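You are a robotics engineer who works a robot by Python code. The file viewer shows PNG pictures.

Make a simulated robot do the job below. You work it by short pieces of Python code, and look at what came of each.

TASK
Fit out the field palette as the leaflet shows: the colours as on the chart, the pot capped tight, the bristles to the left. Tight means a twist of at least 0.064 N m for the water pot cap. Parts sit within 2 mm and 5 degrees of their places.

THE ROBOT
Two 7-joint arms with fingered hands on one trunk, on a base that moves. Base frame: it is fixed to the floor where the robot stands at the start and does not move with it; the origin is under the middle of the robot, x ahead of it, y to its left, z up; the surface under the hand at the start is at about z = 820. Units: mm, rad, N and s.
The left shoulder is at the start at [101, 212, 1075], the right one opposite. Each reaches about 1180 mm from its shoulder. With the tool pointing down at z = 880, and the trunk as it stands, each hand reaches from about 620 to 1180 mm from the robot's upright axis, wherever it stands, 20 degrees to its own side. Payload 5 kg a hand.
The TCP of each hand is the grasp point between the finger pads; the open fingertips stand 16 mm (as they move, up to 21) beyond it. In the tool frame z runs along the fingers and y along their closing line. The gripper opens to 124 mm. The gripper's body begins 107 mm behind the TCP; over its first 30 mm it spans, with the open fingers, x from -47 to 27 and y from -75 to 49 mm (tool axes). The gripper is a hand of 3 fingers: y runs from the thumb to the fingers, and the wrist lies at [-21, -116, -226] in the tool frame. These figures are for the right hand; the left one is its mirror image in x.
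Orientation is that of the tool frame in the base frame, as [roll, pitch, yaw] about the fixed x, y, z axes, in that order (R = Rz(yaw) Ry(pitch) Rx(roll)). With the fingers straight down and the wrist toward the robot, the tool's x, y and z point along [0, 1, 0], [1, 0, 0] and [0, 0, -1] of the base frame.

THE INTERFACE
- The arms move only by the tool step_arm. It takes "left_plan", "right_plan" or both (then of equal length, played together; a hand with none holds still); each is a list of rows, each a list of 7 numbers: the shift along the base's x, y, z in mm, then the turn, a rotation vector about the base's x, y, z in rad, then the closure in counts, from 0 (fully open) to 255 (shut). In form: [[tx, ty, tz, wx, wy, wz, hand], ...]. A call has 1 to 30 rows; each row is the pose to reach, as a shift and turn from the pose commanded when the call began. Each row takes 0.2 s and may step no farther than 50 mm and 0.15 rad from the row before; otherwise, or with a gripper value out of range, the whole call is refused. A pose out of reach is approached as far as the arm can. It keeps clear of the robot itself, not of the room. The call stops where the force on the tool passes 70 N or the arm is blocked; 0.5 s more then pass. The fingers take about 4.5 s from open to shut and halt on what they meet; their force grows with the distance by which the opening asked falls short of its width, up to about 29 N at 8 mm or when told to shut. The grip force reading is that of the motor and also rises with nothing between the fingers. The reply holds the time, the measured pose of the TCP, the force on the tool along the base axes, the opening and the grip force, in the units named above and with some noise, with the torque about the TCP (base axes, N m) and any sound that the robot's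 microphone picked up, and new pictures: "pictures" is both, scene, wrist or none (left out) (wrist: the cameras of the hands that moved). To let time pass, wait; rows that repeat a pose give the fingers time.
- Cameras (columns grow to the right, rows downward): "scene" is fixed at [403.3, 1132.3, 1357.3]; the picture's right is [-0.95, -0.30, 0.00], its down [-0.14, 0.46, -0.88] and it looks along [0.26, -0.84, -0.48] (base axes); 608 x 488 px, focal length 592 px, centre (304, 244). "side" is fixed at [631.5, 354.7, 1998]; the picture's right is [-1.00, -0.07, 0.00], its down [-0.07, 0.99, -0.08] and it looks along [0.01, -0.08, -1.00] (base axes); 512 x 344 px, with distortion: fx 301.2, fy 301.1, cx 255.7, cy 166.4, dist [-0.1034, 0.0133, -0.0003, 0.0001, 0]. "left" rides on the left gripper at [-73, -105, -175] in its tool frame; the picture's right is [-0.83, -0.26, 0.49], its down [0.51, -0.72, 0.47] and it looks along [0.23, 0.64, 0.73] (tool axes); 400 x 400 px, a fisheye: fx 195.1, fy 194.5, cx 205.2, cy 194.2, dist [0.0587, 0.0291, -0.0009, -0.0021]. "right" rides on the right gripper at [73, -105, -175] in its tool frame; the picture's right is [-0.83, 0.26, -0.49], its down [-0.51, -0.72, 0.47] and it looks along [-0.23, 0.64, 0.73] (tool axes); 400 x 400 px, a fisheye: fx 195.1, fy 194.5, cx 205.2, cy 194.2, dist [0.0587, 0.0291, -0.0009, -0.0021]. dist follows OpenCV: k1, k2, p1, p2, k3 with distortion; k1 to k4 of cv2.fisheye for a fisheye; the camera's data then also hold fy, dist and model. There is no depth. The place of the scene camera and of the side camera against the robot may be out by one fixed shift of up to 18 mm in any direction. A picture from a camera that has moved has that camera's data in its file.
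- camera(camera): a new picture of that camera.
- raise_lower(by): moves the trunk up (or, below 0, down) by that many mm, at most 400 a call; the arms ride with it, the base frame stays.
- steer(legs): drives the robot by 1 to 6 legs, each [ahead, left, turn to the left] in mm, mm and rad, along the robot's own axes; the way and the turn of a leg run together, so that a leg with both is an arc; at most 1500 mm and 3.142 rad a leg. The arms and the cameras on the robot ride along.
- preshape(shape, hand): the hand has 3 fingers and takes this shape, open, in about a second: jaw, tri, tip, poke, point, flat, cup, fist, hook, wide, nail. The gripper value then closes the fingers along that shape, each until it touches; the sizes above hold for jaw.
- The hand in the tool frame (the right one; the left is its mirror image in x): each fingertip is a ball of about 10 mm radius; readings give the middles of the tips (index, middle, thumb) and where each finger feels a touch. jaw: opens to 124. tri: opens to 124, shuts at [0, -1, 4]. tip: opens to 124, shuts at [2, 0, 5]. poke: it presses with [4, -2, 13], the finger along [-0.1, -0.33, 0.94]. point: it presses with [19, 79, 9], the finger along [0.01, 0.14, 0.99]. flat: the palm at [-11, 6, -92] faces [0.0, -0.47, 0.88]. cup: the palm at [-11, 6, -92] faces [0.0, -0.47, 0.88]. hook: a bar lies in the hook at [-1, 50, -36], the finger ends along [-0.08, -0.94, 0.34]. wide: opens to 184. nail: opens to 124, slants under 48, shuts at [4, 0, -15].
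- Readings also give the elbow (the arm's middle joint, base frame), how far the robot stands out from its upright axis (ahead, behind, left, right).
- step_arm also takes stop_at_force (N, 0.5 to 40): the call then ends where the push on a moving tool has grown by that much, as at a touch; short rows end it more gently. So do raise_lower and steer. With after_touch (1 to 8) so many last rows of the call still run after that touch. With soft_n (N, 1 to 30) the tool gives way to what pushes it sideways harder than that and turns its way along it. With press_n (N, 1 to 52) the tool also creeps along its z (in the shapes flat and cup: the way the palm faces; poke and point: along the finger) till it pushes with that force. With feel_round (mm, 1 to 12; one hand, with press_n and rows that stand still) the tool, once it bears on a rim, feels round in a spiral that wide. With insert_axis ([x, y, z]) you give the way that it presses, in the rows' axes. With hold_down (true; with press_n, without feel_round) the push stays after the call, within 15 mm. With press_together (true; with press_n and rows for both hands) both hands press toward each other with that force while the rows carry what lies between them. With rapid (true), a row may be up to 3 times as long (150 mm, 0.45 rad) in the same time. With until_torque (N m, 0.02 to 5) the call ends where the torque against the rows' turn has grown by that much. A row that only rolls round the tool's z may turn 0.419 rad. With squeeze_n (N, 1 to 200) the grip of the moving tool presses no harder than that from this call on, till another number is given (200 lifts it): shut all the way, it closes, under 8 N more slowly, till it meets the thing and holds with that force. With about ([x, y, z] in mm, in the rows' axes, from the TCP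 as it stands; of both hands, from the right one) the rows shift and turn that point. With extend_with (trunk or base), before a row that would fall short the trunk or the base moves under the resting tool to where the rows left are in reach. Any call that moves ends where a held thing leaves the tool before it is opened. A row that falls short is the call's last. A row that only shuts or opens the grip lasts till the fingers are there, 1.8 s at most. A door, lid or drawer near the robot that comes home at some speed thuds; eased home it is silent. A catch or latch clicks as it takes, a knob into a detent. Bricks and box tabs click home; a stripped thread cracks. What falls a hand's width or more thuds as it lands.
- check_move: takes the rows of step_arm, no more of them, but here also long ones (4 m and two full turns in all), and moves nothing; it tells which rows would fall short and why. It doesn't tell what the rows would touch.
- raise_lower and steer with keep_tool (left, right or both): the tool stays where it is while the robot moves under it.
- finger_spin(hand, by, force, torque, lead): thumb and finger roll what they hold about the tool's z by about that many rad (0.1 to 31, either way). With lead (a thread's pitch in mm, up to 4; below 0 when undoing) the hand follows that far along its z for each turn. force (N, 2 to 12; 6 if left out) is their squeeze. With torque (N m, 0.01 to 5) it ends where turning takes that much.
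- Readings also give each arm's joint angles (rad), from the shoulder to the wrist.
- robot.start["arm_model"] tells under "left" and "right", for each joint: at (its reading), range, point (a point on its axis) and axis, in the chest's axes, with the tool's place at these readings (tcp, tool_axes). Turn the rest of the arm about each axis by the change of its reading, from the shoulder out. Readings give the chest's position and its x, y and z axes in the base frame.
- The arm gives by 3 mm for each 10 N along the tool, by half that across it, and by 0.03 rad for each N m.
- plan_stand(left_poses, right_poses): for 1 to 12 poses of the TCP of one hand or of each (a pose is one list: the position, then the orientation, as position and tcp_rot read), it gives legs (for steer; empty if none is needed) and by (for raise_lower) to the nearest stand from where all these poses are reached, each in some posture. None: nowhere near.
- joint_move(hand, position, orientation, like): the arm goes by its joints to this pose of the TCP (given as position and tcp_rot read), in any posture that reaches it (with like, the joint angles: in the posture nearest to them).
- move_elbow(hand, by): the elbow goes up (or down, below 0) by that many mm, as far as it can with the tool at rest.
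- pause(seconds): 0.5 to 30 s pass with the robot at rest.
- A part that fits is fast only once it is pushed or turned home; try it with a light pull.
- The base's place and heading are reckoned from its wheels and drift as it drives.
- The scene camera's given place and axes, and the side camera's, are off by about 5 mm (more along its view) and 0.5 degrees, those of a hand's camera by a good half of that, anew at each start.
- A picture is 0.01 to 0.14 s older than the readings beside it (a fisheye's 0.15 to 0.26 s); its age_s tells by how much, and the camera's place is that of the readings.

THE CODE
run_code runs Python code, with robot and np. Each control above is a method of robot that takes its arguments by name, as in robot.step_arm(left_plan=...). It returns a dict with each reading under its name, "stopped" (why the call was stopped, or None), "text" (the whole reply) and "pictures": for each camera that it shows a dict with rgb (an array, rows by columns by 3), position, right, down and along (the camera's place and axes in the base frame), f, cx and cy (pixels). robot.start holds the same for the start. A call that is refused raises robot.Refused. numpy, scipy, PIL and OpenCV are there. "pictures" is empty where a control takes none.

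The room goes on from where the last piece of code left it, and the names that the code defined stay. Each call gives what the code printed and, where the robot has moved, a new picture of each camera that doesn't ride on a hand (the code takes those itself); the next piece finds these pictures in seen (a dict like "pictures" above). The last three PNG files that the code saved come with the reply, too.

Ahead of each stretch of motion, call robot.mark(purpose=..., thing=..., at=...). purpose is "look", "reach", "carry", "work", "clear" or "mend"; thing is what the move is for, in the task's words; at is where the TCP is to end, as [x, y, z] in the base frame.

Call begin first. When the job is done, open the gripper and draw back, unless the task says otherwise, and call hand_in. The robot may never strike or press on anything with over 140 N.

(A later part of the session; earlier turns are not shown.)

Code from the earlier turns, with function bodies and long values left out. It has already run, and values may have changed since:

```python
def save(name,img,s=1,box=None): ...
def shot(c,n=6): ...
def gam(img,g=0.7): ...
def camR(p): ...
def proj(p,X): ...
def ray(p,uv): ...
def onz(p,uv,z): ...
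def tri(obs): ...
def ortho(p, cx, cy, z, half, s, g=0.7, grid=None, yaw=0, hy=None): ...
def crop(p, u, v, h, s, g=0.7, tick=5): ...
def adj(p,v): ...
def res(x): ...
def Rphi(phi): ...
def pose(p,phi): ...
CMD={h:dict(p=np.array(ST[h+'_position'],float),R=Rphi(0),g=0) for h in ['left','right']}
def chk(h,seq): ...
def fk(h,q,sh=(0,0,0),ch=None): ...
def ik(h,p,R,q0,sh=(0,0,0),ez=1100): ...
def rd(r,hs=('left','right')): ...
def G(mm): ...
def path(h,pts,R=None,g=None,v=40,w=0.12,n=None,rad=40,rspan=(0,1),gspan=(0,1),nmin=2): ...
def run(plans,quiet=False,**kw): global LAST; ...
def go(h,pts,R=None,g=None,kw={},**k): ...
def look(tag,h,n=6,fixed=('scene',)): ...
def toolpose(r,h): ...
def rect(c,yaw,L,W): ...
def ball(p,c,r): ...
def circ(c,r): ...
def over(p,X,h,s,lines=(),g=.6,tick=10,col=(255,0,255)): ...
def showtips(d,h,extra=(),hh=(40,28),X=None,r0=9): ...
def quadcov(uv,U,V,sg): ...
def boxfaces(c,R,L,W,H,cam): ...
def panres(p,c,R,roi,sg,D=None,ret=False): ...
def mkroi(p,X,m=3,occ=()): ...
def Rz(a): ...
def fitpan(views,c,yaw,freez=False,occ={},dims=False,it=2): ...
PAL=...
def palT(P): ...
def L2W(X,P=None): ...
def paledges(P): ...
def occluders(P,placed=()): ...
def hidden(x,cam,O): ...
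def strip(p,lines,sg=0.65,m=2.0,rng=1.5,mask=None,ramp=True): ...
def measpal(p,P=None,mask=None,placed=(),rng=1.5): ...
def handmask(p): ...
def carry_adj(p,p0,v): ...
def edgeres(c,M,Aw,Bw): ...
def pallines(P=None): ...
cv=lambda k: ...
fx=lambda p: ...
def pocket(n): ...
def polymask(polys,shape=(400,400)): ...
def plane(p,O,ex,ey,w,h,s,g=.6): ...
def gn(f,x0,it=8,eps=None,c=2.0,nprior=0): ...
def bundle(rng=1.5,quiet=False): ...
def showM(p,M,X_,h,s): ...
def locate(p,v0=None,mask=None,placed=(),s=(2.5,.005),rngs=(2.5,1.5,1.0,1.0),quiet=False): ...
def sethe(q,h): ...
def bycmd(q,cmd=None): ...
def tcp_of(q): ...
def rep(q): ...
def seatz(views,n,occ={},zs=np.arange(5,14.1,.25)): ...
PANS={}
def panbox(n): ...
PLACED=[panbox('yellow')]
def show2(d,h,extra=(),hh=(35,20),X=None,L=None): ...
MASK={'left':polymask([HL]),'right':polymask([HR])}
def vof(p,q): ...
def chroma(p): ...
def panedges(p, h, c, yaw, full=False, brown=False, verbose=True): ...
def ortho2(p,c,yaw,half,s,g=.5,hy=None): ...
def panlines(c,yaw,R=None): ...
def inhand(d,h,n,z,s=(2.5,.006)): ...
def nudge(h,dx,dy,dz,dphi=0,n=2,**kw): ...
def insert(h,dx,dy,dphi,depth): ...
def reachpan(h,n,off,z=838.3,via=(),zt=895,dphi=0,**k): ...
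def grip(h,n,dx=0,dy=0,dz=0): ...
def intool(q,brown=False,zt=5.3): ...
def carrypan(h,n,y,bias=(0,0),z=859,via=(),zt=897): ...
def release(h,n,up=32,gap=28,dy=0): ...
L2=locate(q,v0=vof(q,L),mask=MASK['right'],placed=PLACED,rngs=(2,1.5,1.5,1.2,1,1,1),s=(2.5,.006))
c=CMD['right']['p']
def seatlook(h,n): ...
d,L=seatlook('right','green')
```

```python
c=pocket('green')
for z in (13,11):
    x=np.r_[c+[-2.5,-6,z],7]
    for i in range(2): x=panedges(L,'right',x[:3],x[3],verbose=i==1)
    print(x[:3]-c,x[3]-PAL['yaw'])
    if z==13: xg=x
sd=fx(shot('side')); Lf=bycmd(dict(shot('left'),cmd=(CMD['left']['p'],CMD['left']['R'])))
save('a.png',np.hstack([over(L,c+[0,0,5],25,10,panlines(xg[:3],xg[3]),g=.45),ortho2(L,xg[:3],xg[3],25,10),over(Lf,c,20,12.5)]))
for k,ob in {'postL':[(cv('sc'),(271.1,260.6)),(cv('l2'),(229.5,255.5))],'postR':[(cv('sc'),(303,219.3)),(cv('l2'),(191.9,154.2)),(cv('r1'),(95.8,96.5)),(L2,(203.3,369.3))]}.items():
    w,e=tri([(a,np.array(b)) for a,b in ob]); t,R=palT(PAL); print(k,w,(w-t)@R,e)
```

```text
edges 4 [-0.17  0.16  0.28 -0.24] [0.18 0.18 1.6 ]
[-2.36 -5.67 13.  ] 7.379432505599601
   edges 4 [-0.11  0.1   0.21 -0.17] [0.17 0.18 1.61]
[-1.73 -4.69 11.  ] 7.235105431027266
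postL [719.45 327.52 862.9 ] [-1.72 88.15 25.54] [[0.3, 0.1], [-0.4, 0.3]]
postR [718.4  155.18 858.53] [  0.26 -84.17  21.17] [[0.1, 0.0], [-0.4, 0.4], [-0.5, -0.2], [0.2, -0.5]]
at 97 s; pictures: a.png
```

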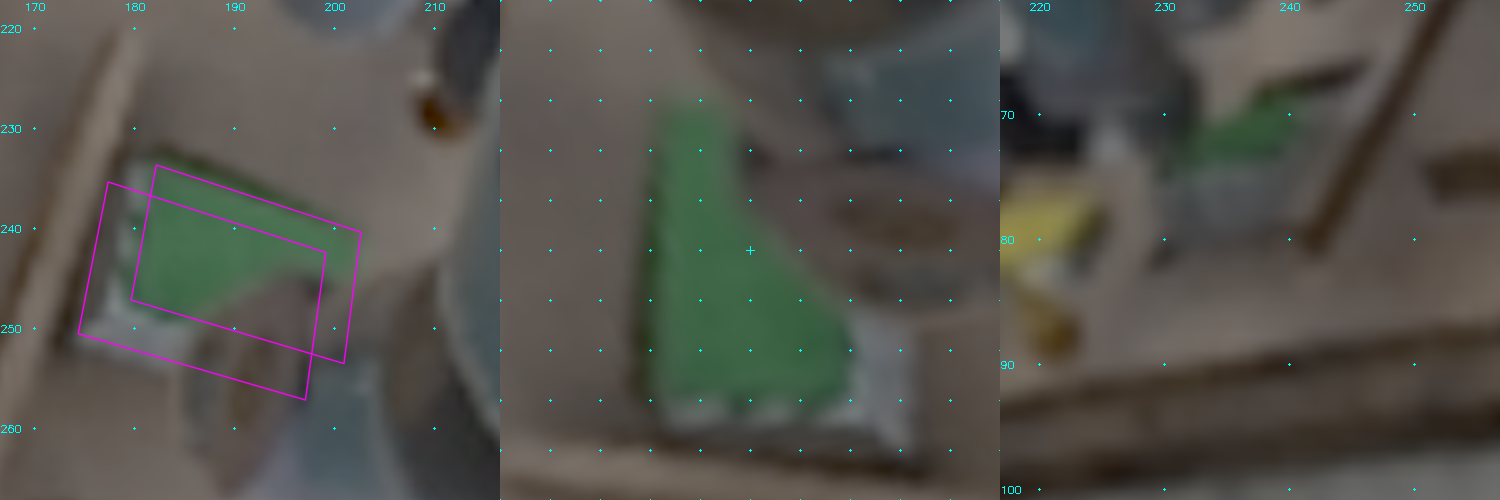

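```python
robot.mark(purpose='mend',thing='green pan',at=[697,283.5,857])
r=robot.preshape(shape='tip',hand='right'); LAST=r; CMD['right']['g']=0; rd(r,['right'])
phi=90+xg[3]; T=xg[:3]-2*Rphi(phi)[:,0]+[0,-.3,0]; T[2]=880
r=go('right',[T],phi,G(32))
d=look('green_tip','right')
save('a.png',show2(d,'right',panlines(xg[:3],xg[3]),hh=(60,40)))
```

```text
t 97.7 stopped: None
right [695.2, 286.3, 884.5] [-3.138, -0.003, 3.079] F [0.2, -0.7, 0.4] T [-0.01, -0.03, 0.0] gap 119.0 gf 0.0 tips [[1.2, 71.5, 3.4], [-13.2, -4.1, -53.5], [-0.1, -72.1, 2.3]] q [2.26, 0.202, -1.55, 1.775, 1.576, -0.949, 0.084]
cmd [697.26 283.71 880.  ] fk [695.8  284.62 880.55] chest [183.2, 1.4, 1088.6] elbow [678.1, -267.5, 1077.2]
t 101.5 stopped: None
right [696.5, 284.3, 880.7] [3.14, 0.001, -3.028] F [-0.5, -0.4, 0.3] T [-0.02, 0.02, 0.01] gap 33.3 gf 0.0 tips [[2.2, 24.5, 5.2], [-13.1, -4.0, -56.6], [0.0, -27.6, 5.0]] q [2.21, 0.195, -1.508, 1.723, 1.689, -0.995, -0.183]
   right joints allow a turn about the tool's z of : [3.316, -2.793]
at 101 s; pictures: scene, side, a.png
```

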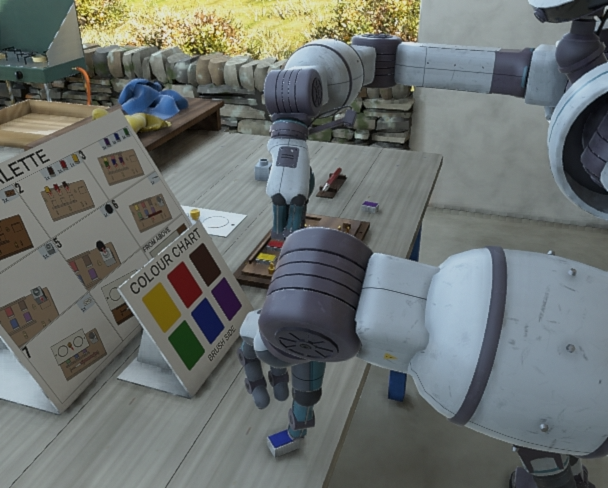

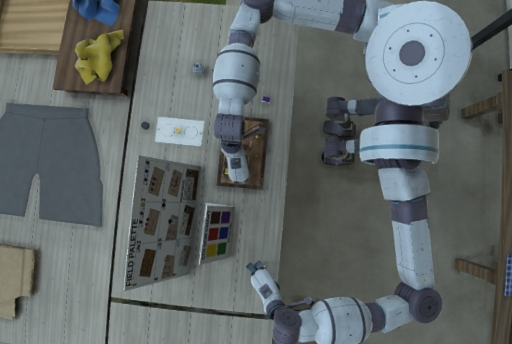

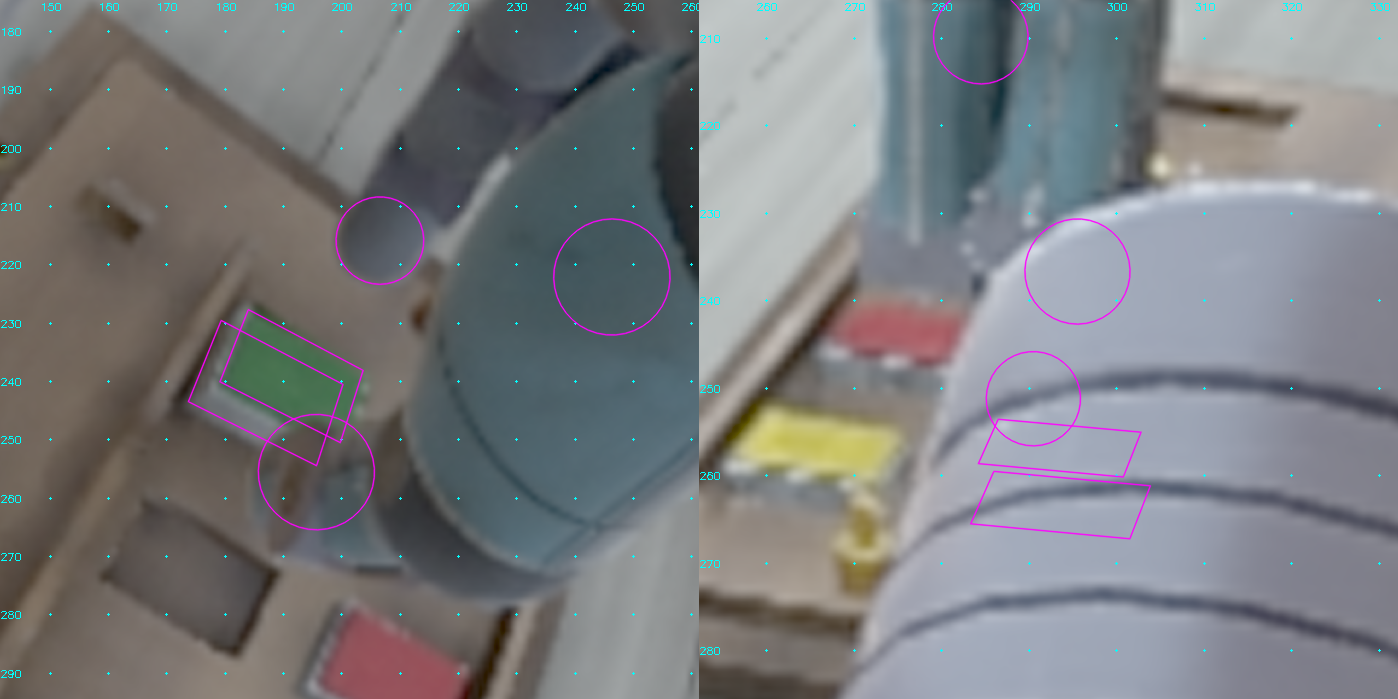

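```python
c=CMD['right']['p']
r=go('right',[[c[0]-.5,c[1]+.7,857.2]],v=9)
if abs(r['right_wrist_force'][2])<2.5:
    r=run({'right':[[0,0,0,0,0,0,255]]*2},squeeze_n=8)
d=look('green_grip2','right'); y,im=intool(d['right']); print(y); save('b.png',im)
L=locate(bycmd(d['right']),mask=MASK['right'],placed=PLACED+[panbox('green')],rngs=(3,2,1.5,1,1)); rep(L)
x=xg
for i in range(2): x=panedges(L,'right',x[:3],x[3],verbose=i==1)
print(x[:3]-pocket('green'),x[3]-PAL['yaw'])
```

```text
cmd [696.76 284.41 857.2 ] fk [695.96 284.35 857.35] chest [183.3, 1.5, 1088.5] elbow [675.5, -269.1, 1069.5]
t 102.8 stopped: None
right [695.4, 283.8, 856.1] [3.14, 0.001, -3.028] F [0.0, -0.7, 0.5] T [0.02, -0.01, 0.01] gap 31.6 gf 0.1 tips [[2.2, 25.9, 4.7], [-13.0, -4.0, -57.4], [0.3, -27.0, 4.3]] q [2.192, 0.197, -1.536, 1.726, 1.667, -0.967, -0.185]
   right joints allow a turn about the tool's z of : [3.142, -2.793]
cmd [696.76 284.41 857.2 ] fk [695.86 284.39 857.38] chest [183.2, 1.5, 1088.5] elbow [675.5, -269.1, 1069.5]
t 104.6 stopped: None
right [695.3, 283.7, 856.2] [3.14, 0.001, -3.028] F [-0.4, 0.1, 0.1] T [0.0, 0.03, -0.02] gap 17.5 gf 8.0 tips [[2.2, 18.4, 4.8], [-12.9, -5.1, -65.8], [-0.7, -17.8, 2.5]] q [2.192, 0.197, -1.536, 1.726, 1.667, -0.967, -0.185]
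   left_mean force : [-0.22, -0.01, 0.06]
   right_mean force : [0.09, 0.26, 0.11]
   right_touch : [[2.1, 11.2, 4.5], None, [0.4, -9.6, 4.3]]
   right joints allow a turn about the tool's z of : [3.142, -2.793]
   edges 2 [-0.04  0.05] [10.    0.31  2.3 ]
[ 3.99  0.97 -5.3   0.62]
locate 30 0.84 [-2.74 -1.57 -2.12] [ 0.36 -0.3   0.27]
tcp by camera [694.42 284.23 856.1 ] tilt [0.3  0.36] phi 96.64
   edges 4 [ 0.18 -0.23 -0.2   0.23] [0.15 0.23 1.7 ]
[-3.2  -4.01 13.  ] 7.385326058325749
at 105 s; pictures: scene, side, b.png
```

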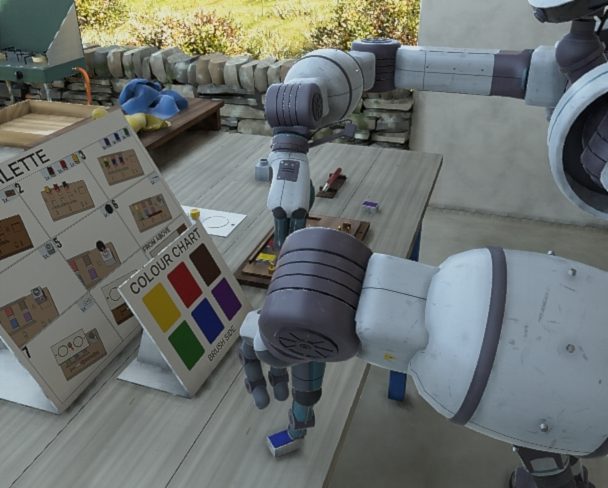

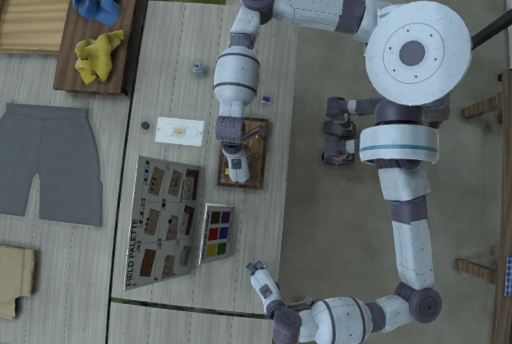

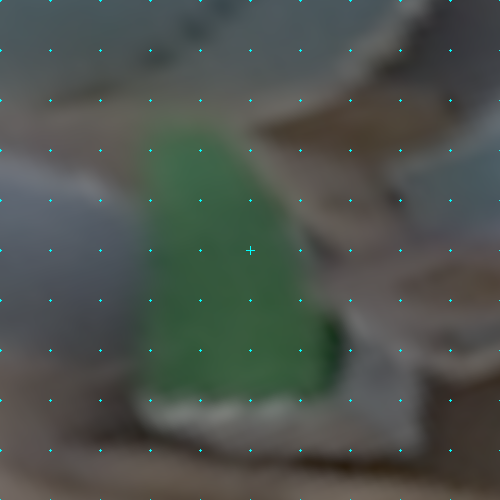

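```python
a=np.radians(-7.2)
r=run({'right':[[0.2,0.2,2.5,0,0,0,255],[1.7,2.2,3,0,0,a/2,255],[3.1,4.1,2.3,0,0,a,255]]})
d=look('green_over3','right'); L,x=inhand(d,'right','green',15)
```

```text
cmd [699.86 288.51 859.5 ] fk [699.19 289.81 858.53] chest [183.2, 1.5, 1088.5] elbow [676.0, -266.3, 1076.9]
t 105.6 stopped: None
right [700.9, 289.8, 858.0] [-3.14, -0.002, 3.132] F [0.5, 0.6, 1.1] T [0.0, 0.0, 0.0] gap 17.8 gf 8.4 tips [[2.2, 18.4, 4.8], [-12.5, -2.8, -71.0], [-0.7, -17.8, 2.5]] q [2.211, 0.195, -1.555, 1.745, 1.585, -0.941, -0.012]
   right_touch : [[2.1, 11.2, 4.6], None, [0.1, -10.4, 3.7]]
   right joints allow a turn about the tool's z of : [2.967, -2.967]
locate 32 0.86 [-1.63 -1.76 -2.76] [ 0.27 -0.32  0.78]
tcp by camera [697.8  288.55 857.63] tilt [0.32 0.27] phi 89.95
   edges 4 [ 0.27 -0.29 -0.26  0.28] [0.16 0.22 1.71]
pan offset [ 0.18 -0.17 15.  ] yaw -0.6
at 106 s; pictures: scene, side, a.png
```

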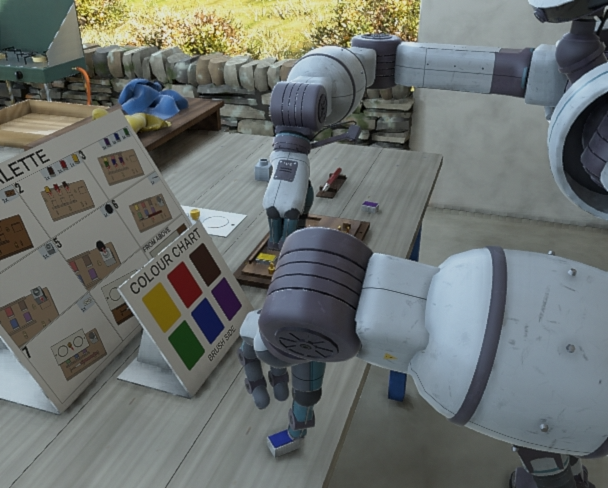

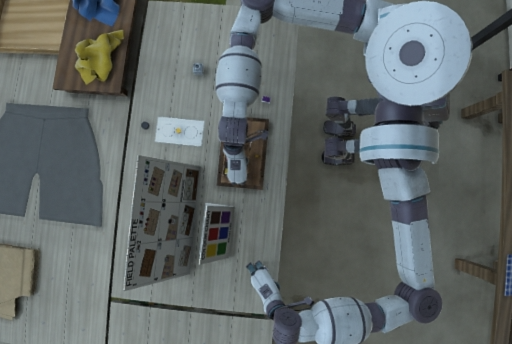

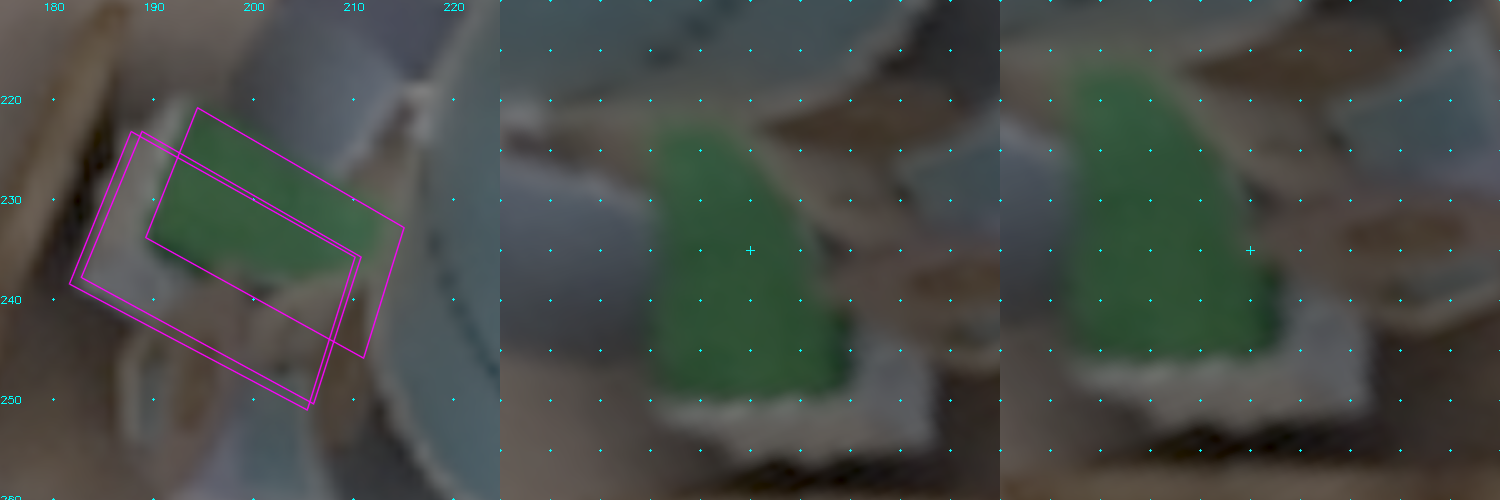

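```python
r=insert('right',0.1,.3,-.3,6.6)
d=look('green_in2','right'); L,x=inhand(d,'right','green',11.5)
```

```text
cmd [699.96 288.81 852.9 ] fk [699.62 289.5  855.62] chest [182.9, 1.2, 1088.6] elbow [676.9, -270.0, 1074.1]
t 107.5 stopped: None
right [699.2, 289.0, 855.0] [3.137, -0.002, 3.125] F [0.5, 0.4, 4.8] T [0.05, 0.05, 0.02] gap 17.5 gf 8.5 tips [[2.2, 18.4, 4.8], [-12.5, -2.8, -71.0], [-0.7, -17.8, 2.5]] q [2.208, 0.197, -1.559, 1.749, 1.571, -0.934, 0.0]
   left_mean force : [0.18, -0.44, -0.62]
   right_mean force : [0.18, -0.27, 5.0]
   right_touch : [[4.3, 13.7, 9.4], None, [0.4, -11.0, 5.2]]
   right joints allow a turn about the tool's z of : [2.967, -2.967]
locate 30 0.89 [-1.82 -1.27  0.64] [ 0.46 -0.36  0.38]
tcp by camera [698.57 289.43 854.83] tilt [0.36 0.46] phi 89.25
   edges 4 [ 0.52 -0.53 -0.53  0.52] [0.16 0.24 1.81]
pan offset [ 1.32  1.33 11.5 ] yaw 0.16
at 108 s; pictures: scene, side, a.png
```

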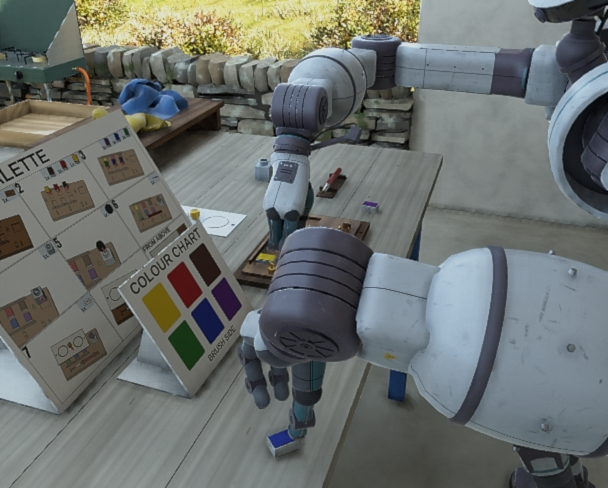

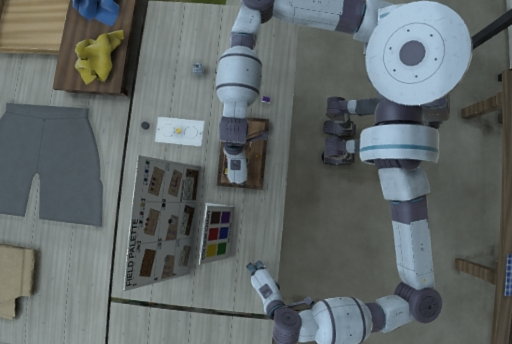

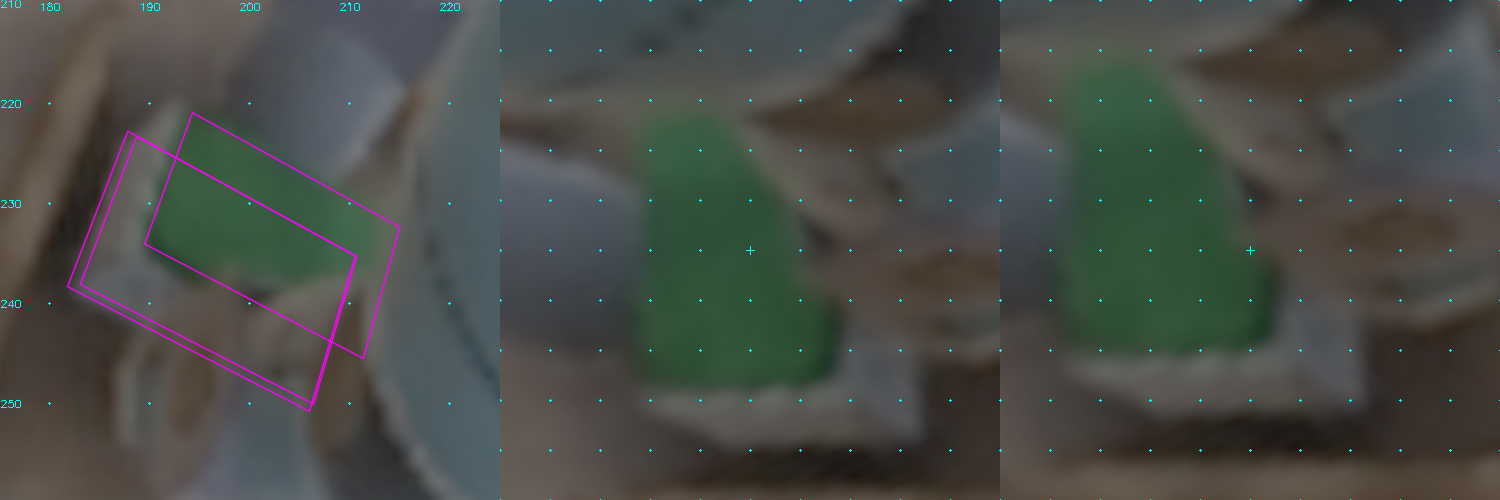

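```python
r=run({'right':[[-.3,0,1.4,0,0,0,255],[-.3,0,1.4,0,0,0,G(28)]]})
d,L=seatlook('right','green')
x=np.r_[pocket('green')+[0,0,8],PAL['yaw']]
for i in range(2): x=panedges(L,'right',x[:3],x[3],verbose=i==1)
print(x[:3]-pocket('green'),x[3]-PAL['yaw'])
```

```text
cmd [699.66 288.81 854.3 ] fk [698.27 289.44 854.83] chest [183.1, 1.3, 1088.5] elbow [676.9, -270.0, 1074.1]
t 109.2 stopped: None
right [699.2, 288.7, 854.7] [3.141, -0.002, 3.125] F [0.5, -0.2, 2.7] T [-0.01, 0.02, -0.04] gap 32.9 gf 4.4 tips [[1.8, 24.1, 4.3], [-13.2, -3.9, -66.5], [-0.7, -26.4, 2.7]] q [2.208, 0.195, -1.559, 1.749, 1.573, -0.939, 0.0]
   right_touch : [[5.9, 25.8, 16.2], None, [4.7, -30.1, 15.9]]
   right joints allow a turn about the tool's z of : [2.967, -2.967]
locate 29 0.88 [-1.51 -1.27 -0.68] [ 0.34 -0.33  0.4 ]
   edges 4 [-0.07  0.07  0.07 -0.06] [0.19 0.2  1.71]
[0.59 1.03 8.  ] 2.2354323710218518
at 109 s; pictures: scene, side, a.png
```

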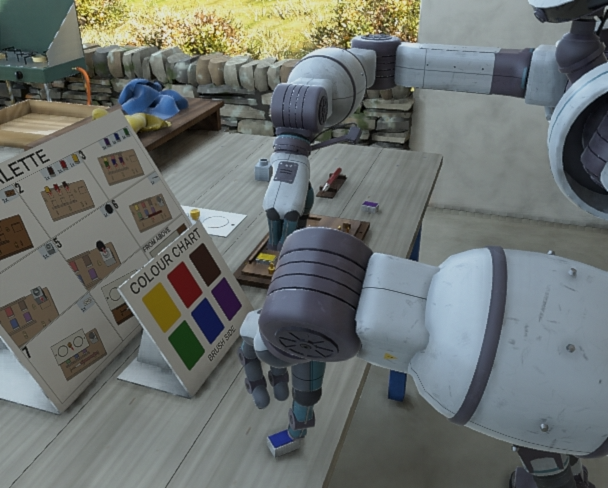

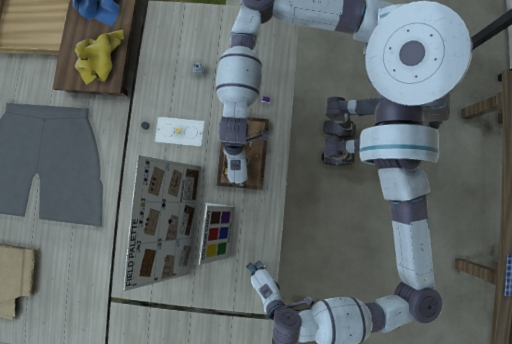

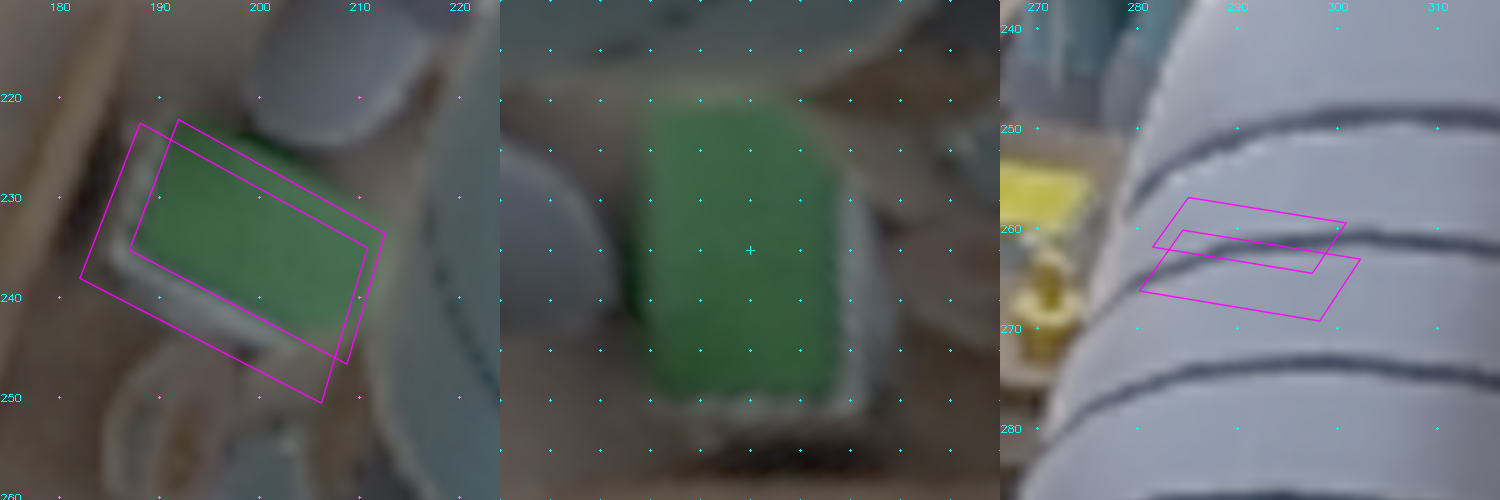

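```python
PLACED.append(panbox('green'))
PANS['purple'][1]-=1.5
c=CMD['right']['p']
P_=PANS['purple']; phi=P_[3]+90; T=P_[:3]-1.2*Rphi(phi)[:,0]; T[2]=839
robot.mark(purpose='reach',thing='purple pan',at=T.tolist())
r=go('right',[[c[0],c[1],893],[T[0],T[1],890],T],phi,G(36),v=36,rad=28,rspan=(.1,.85),gspan=(.25,.6))
d=look('purple_down','right'); save('a.png',show2(d,'right',[rect(P_[:3],P_[3],29,18)]))
def intool(q,brown=False,zt=5.3,x0=4.):
    h=q['name']; R=Rphi(90 if h=='right' else -90); L=bycmd(q,(np.zeros(3),R)); x=np.array([x0,0,-zt])
    for i in range(2): y=panedges(L,h,x,0,brown=brown,verbose=i==1); x=y[:3]
    return y,ortho2(L,[0,0,-zt],0,25,10)
print(intool(d['right'],x0=0.)[0])
```

```text
cmd [699.4 287.3 867.9] fk [698.42 288.64 867.55] chest [182.9, 1.4, 1088.3] elbow [677.9, -268.6, 1083.4]
t 109.9 stopped: stopped in row 2 (right hand): the held thing left the tool; the commanded pose is now the measured one
right [699.4, 287.3, 867.9] [3.141, 0.0, 3.125] F [0.1, -0.7, -0.2] T [0.05, -0.01, 0.0] gap 27.8 gf 0.0 tips [[1.4, 23.6, 4.7], [-13.0, -5.1, -57.0], [-0.3, -24.1, 3.6]] q [2.231, 0.197, -1.557, 1.751, 1.593, -0.941, 0.0]
   right joints allow a turn about the tool's z of : [2.967, -2.967]
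   stopped in row 2 (right hand) : the held thing left the tool; the commanded pose is now the measured one
   edges 4 [ 0.96 -0.36 -0.63  0.15] [0.3  0.34 3.79]
[-4.    1.88 -5.3  -2.  ]
at 110 s; pictures: scene, side, a.png
```

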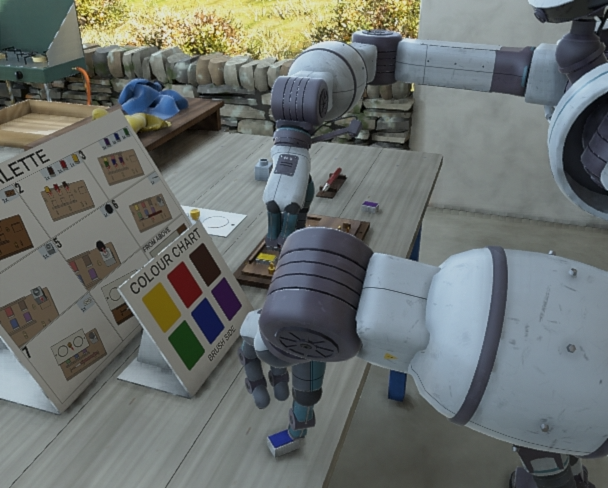

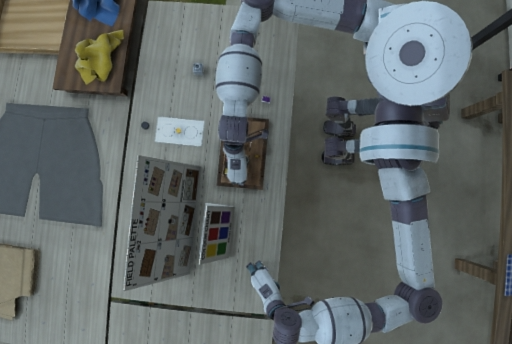

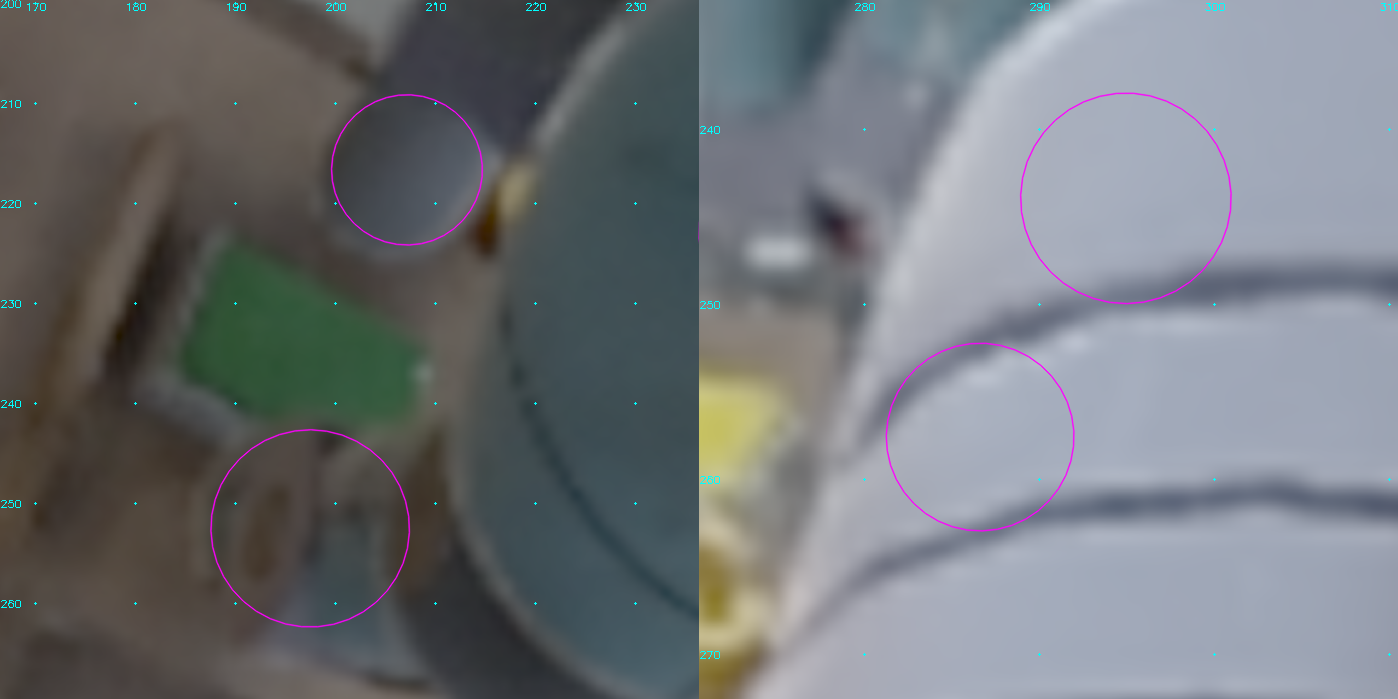

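```python
CMD['right']['g']=G(28); CMD['right']['p']=np.array([699.0,288.0,867.7]); c=CMD['right']['p']
r=go('right',[[c[0],c[1],893],[T[0],T[1],890],T],phi,G(36),v=36,rad=28,rspan=(.1,.85),gspan=(.15,.6))
d=look('purple_down','right'); save('a.png',show2(d,'right',[rect(P_[:3],P_[3],29,18)]))
print(intool(d['right'],x0=0.)[0])
```

```text
cmd [621.62  -7.73 839.  ] fk [623.65  -8.12 837.91] chest [183.1, 1.0, 1088.7] elbow [532.7, -558.0, 1066.8]
t 112.9 stopped: None
right [623.9, -8.1, 838.3] [-3.138, -0.002, 2.977] F [-0.3, 0.2, 0.2] T [0.0, -0.05, 0.01] gap 36.9 gf 0.0 tips [[0.7, 26.8, 4.7], [-13.0, -5.1, -57.0], [-0.2, -29.3, 3.4]] q [2.185, 0.885, -1.576, 2.318, 1.522, -0.922, 0.037]
   right joints allow a turn about the tool's z of : [0.873, -3.316]
   edges 4 [ 0.2  -0.19 -0.26  0.27] [0.15 0.17 1.49]
[-1.33  0.2  -5.3   0.08]
at 113 s; pictures: scene, side, a.png
```

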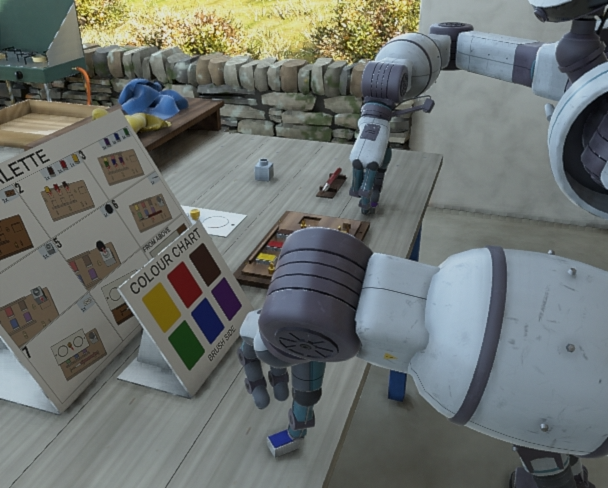

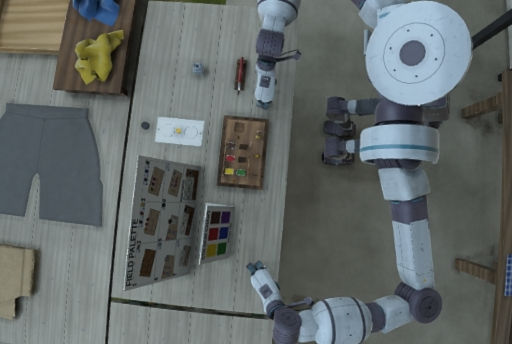

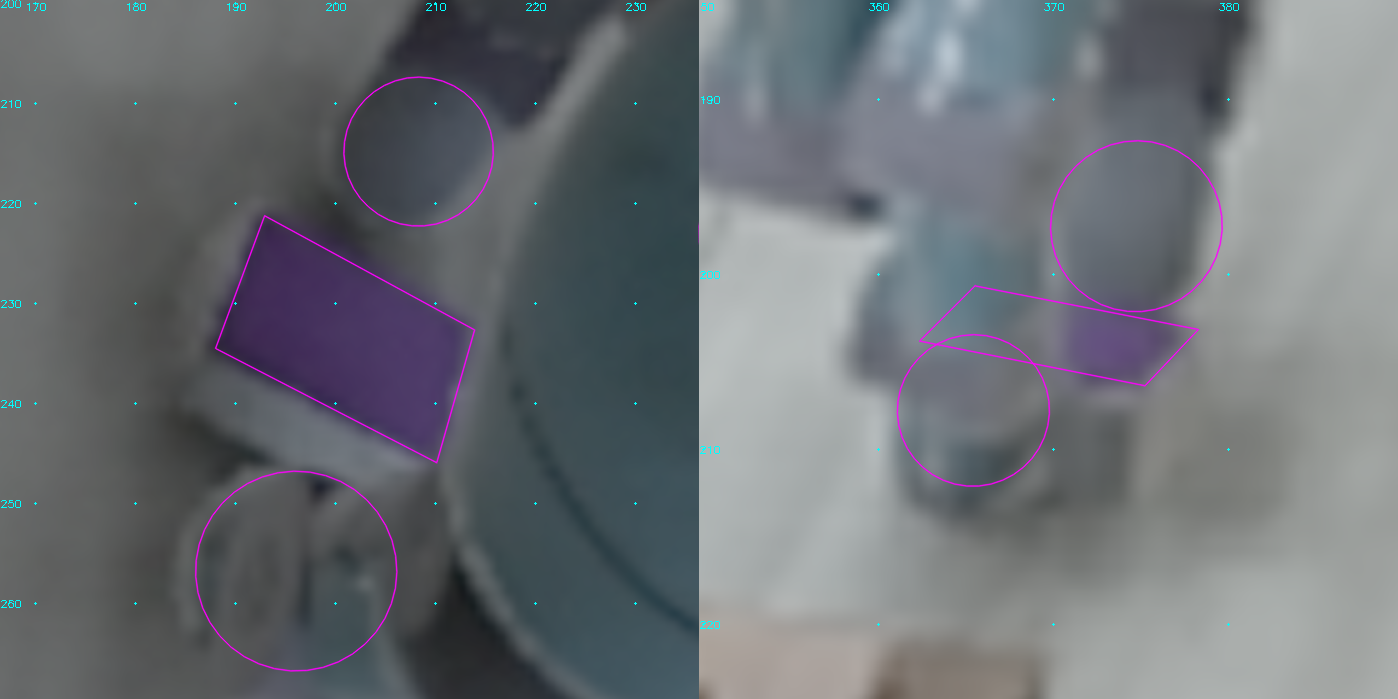

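```python
d=grip('right','purple',0,.6,.7)
y,im=intool(d['right'],x0=-1.); print(y); save('b.png',im)
t=LAST.get('right_touch')
if t and t[0] and t[2] and 14<LAST['right_finger_gap']<22:
    d,L,x=carrypan('right','purple',y,(.3,-.6),z=859.5)
```

```text
cmd [621.62  -7.13 839.7 ] fk [622.4   -8.5  838.84] chest [183.1, 1.1, 1088.7] elbow [529.3, -559.3, 1066.5]
t 115.3 stopped: None
right [623.4, -8.6, 838.0] [-3.138, -0.002, 2.977] F [0.2, 0.5, 0.3] T [0.0, -0.01, -0.06] gap 18.9 gf 8.2 tips [[2.5, 16.5, 5.3], [-12.5, -4.4, -67.1], [0.1, -20.7, 3.0]] q [2.187, 0.887, -1.576, 2.321, 1.524, -0.922, 0.038]
   left_mean force : [0.27, 0.01, -0.33]
   right_mean force : [0.12, -0.13, 0.24]
   right_touch : [[2.2, 9.4, 4.9], None, [-0.6, -11.3, 3.5]]
   right joints allow a turn about the tool's z of : [0.873, -3.316]
   edges 4 [ 0.48 -0.63 -0.93  0.84] [0.15 0.22 1.67]
[-1.19 -1.46 -5.3   3.49]
cmd [697.49 190.8  859.5 ] fk [695.54 192.74 860.16] chest [183.2, 1.9, 1087.1] elbow [655.6, -363.2, 1084.6]
t 118.0 stopped: None
right [696.5, 192.1, 859.6] [-3.141, 0.003, 3.063] F [0.0, -0.2, 0.4] T [-0.01, 0.03, 0.04] gap 18.7 gf 8.5 tips [[2.5, 16.5, 5.3], [-11.7, -3.4, -70.6], [0.3, -18.4, 3.7]] q [2.232, 0.403, -1.569, 1.932, 1.562, -0.93, 0.045]
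   right_touch : [[3.6, 10.1, 5.2], None, [1.1, -10.9, 2.8]]
   right joints allow a turn about the tool's z of : [2.793, -2.967]
locate 35 0.76 [-0.22  0.34  0.04] [-0.16  0.03  0.17]
tcp by camera [696.87 190.89 859.23] tilt [-0.03 -0.16] phi 85.68
   edges 4 [ 0.7  -0.69 -0.82  0.79] [0.16 0.17 1.52]
pan offset [-0.62 -0.18 16.3 ] yaw -2.59
at 118 s; pictures: scene, side, b.png, a.png
```

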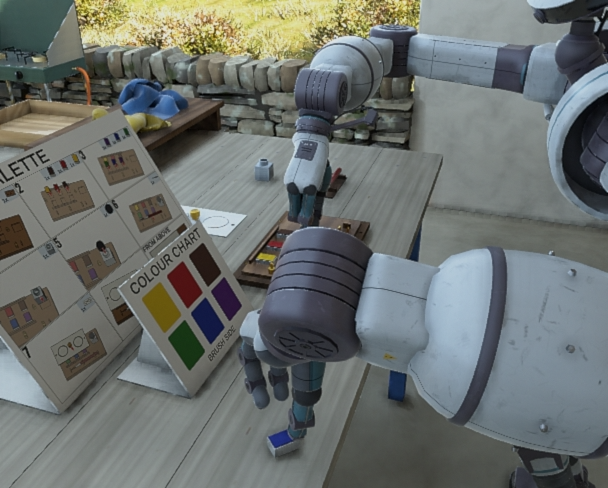

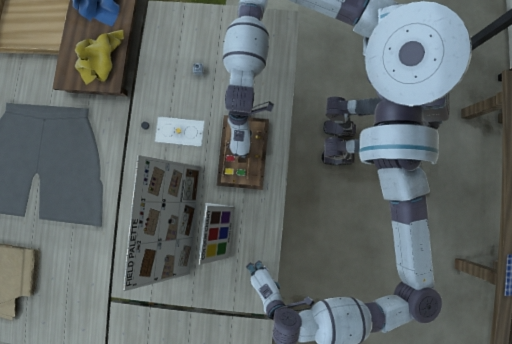

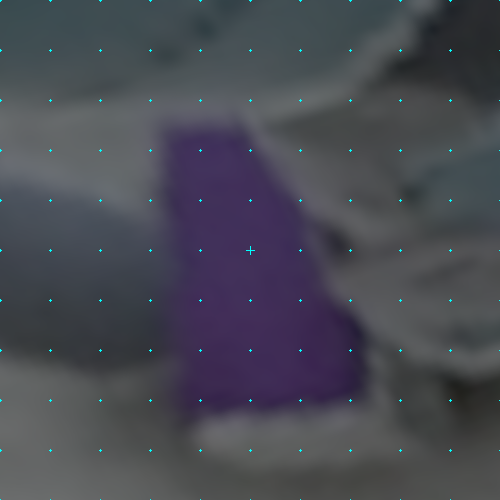

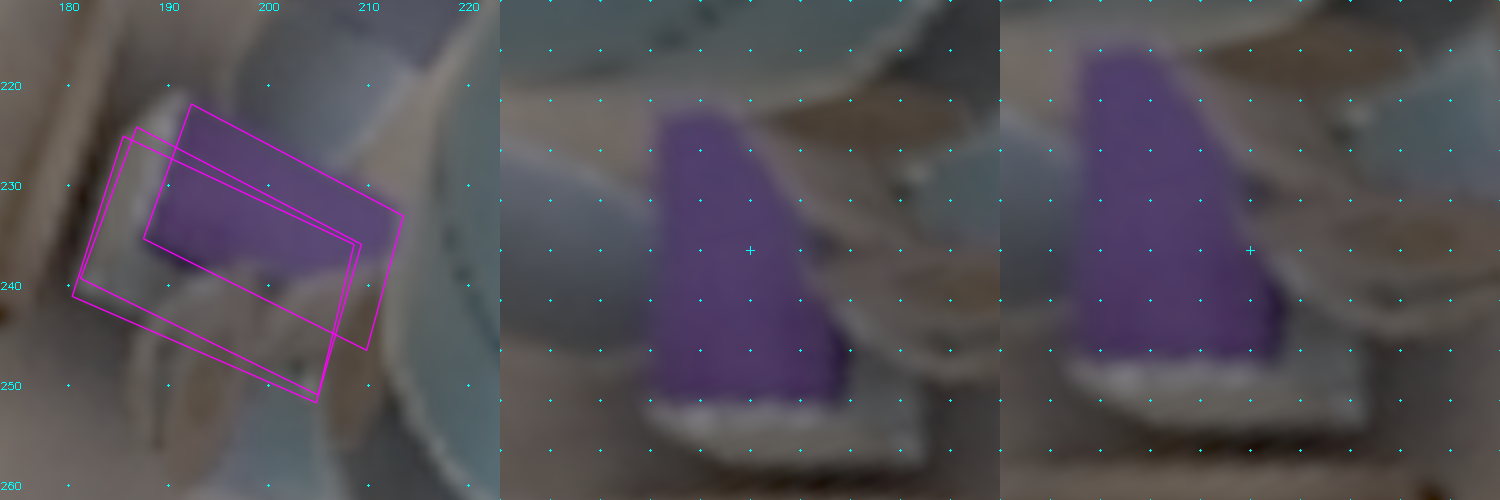

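```python
r=insert('right',0.8,.1,1.1,6.6)
d=look('purple_in','right'); L,x=inhand(d,'right','purple',11.8)
```

```text
cmd [698.29 190.9  852.9 ] fk [699.06 191.42 855.78] chest [182.8, 1.5, 1087.2] elbow [654.5, -365.9, 1076.8]
t 119.8 stopped: None
right [699.7, 190.9, 855.8] [3.141, 0.003, 3.083] F [0.6, 0.4, 6.0] T [0.11, 0.05, -0.03] gap 19.5 gf 7.9 tips [[2.5, 16.5, 5.3], [-11.7, -3.4, -70.6], [2.1, -19.4, 3.0]] q [2.22, 0.405, -1.567, 1.922, 1.569, -0.927, 0.01]
   left_mean force : [-0.31, 0.28, -0.01]
   right_mean force : [0.54, 0.13, 6.43]
   right_touch : [[5.0, 14.0, 10.3], None, [1.9, -11.8, 4.2]]
   right joints allow a turn about the tool's z of : [2.793, -2.967]
locate 35 0.87 [-0.11 -0.24  1.34] [ 0.19 -0.19  0.21]
tcp by camera [698.4  191.52 854.82] tilt [0.19 0.19] phi 86.81
   edges 4 [ 0.41 -0.43 -0.29  0.31] [0.17 0.19 1.6 ]
pan offset [ 0.15  0.61 11.8 ] yaw -3.74
at 120 s; pictures: scene, side, a.png
```

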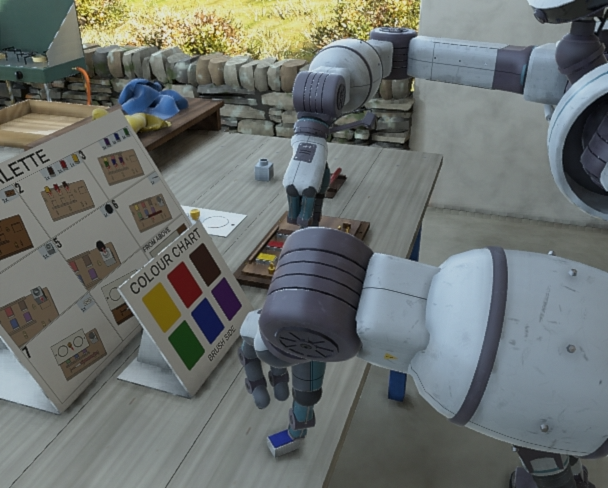

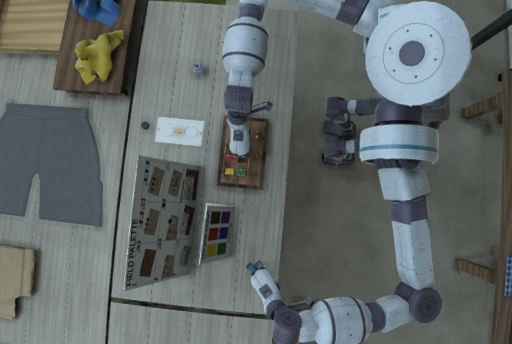

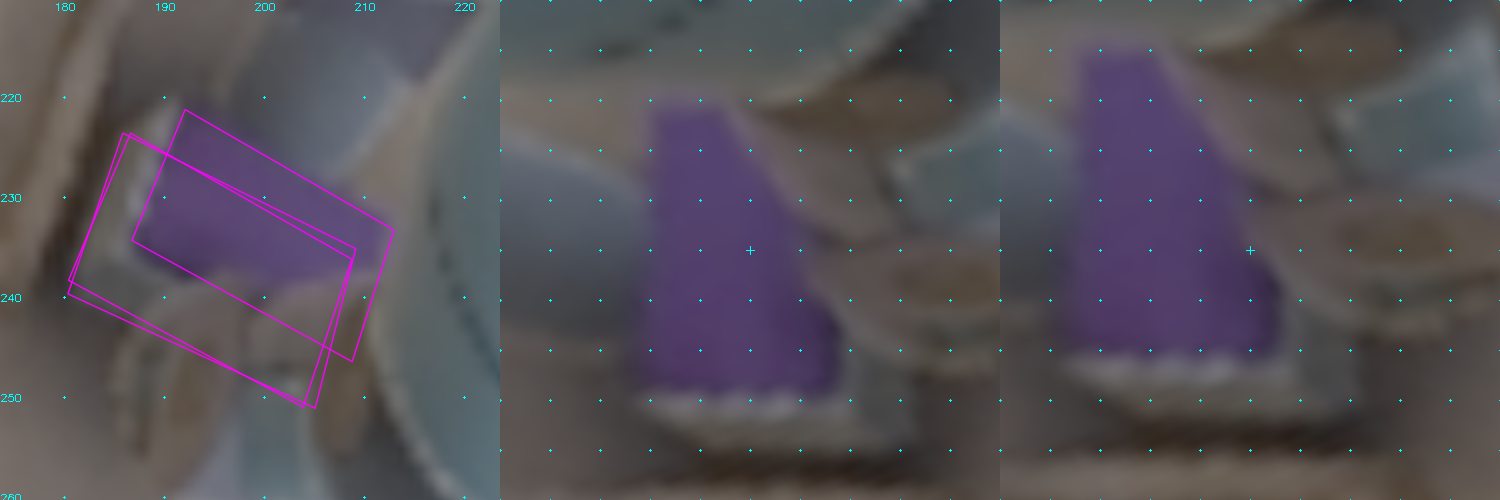

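```python
def letgo(h,n,dz=2.0,dphi=0):
    c=CMD[h]['p']; robot.mark(purpose='clear',thing=n+' pan',at=(c+[0,0,dz]).tolist()); a=float(np.radians(dphi))
    r=run({h:[[0,0,dz,0,0,a,255],[0,0,dz,0,0,a,G(28)]]})
    d,L=seatlook(h,n)
    x=np.r_[pocket(n)+[0,0,8],PAL['yaw']]
    for i in range(2): x=panedges(L,h,x[:3],x[3],verbose=i==1)
    print(x[:3]-pocket(n),x[3]-PAL['yaw']); return d,L
d,L=letgo('right','purple',dphi=.6)
```

```text
cmd [698.29 190.9  854.9 ] fk [698.01 191.2  855.12] chest [183.1, 1.6, 1087.1] elbow [655.0, -367.0, 1074.2]
t 121.2 stopped: None
right [699.3, 190.7, 855.5] [3.141, -0.005, 3.091] F [-0.6, 0.5, 3.2] T [0.01, 0.04, -0.01] gap 29.9 gf 0.0 tips [[2.2, 21.7, 4.5], [-11.7, -3.4, -70.6], [2.6, -24.4, 3.0]] q [2.217, 0.403, -1.564, 1.916, 1.587, -0.934, -0.007]
   right_touch : [[6.9, 23.5, 16.1], None, [6.9, -28.0, 16.3]]
   right joints allow a turn about the tool's z of : [2.793, -2.967]
locate 36 0.61 [ 0.34 -0.11 -0.49] [0.14 0.14 0.09]
   edges 4 [0. 0. 0. 0.] [0.16 0.17 1.53]
[0.17 0.91 8.  ] -0.10457524410496655
at 121 s; pictures: scene, side, a.png
```

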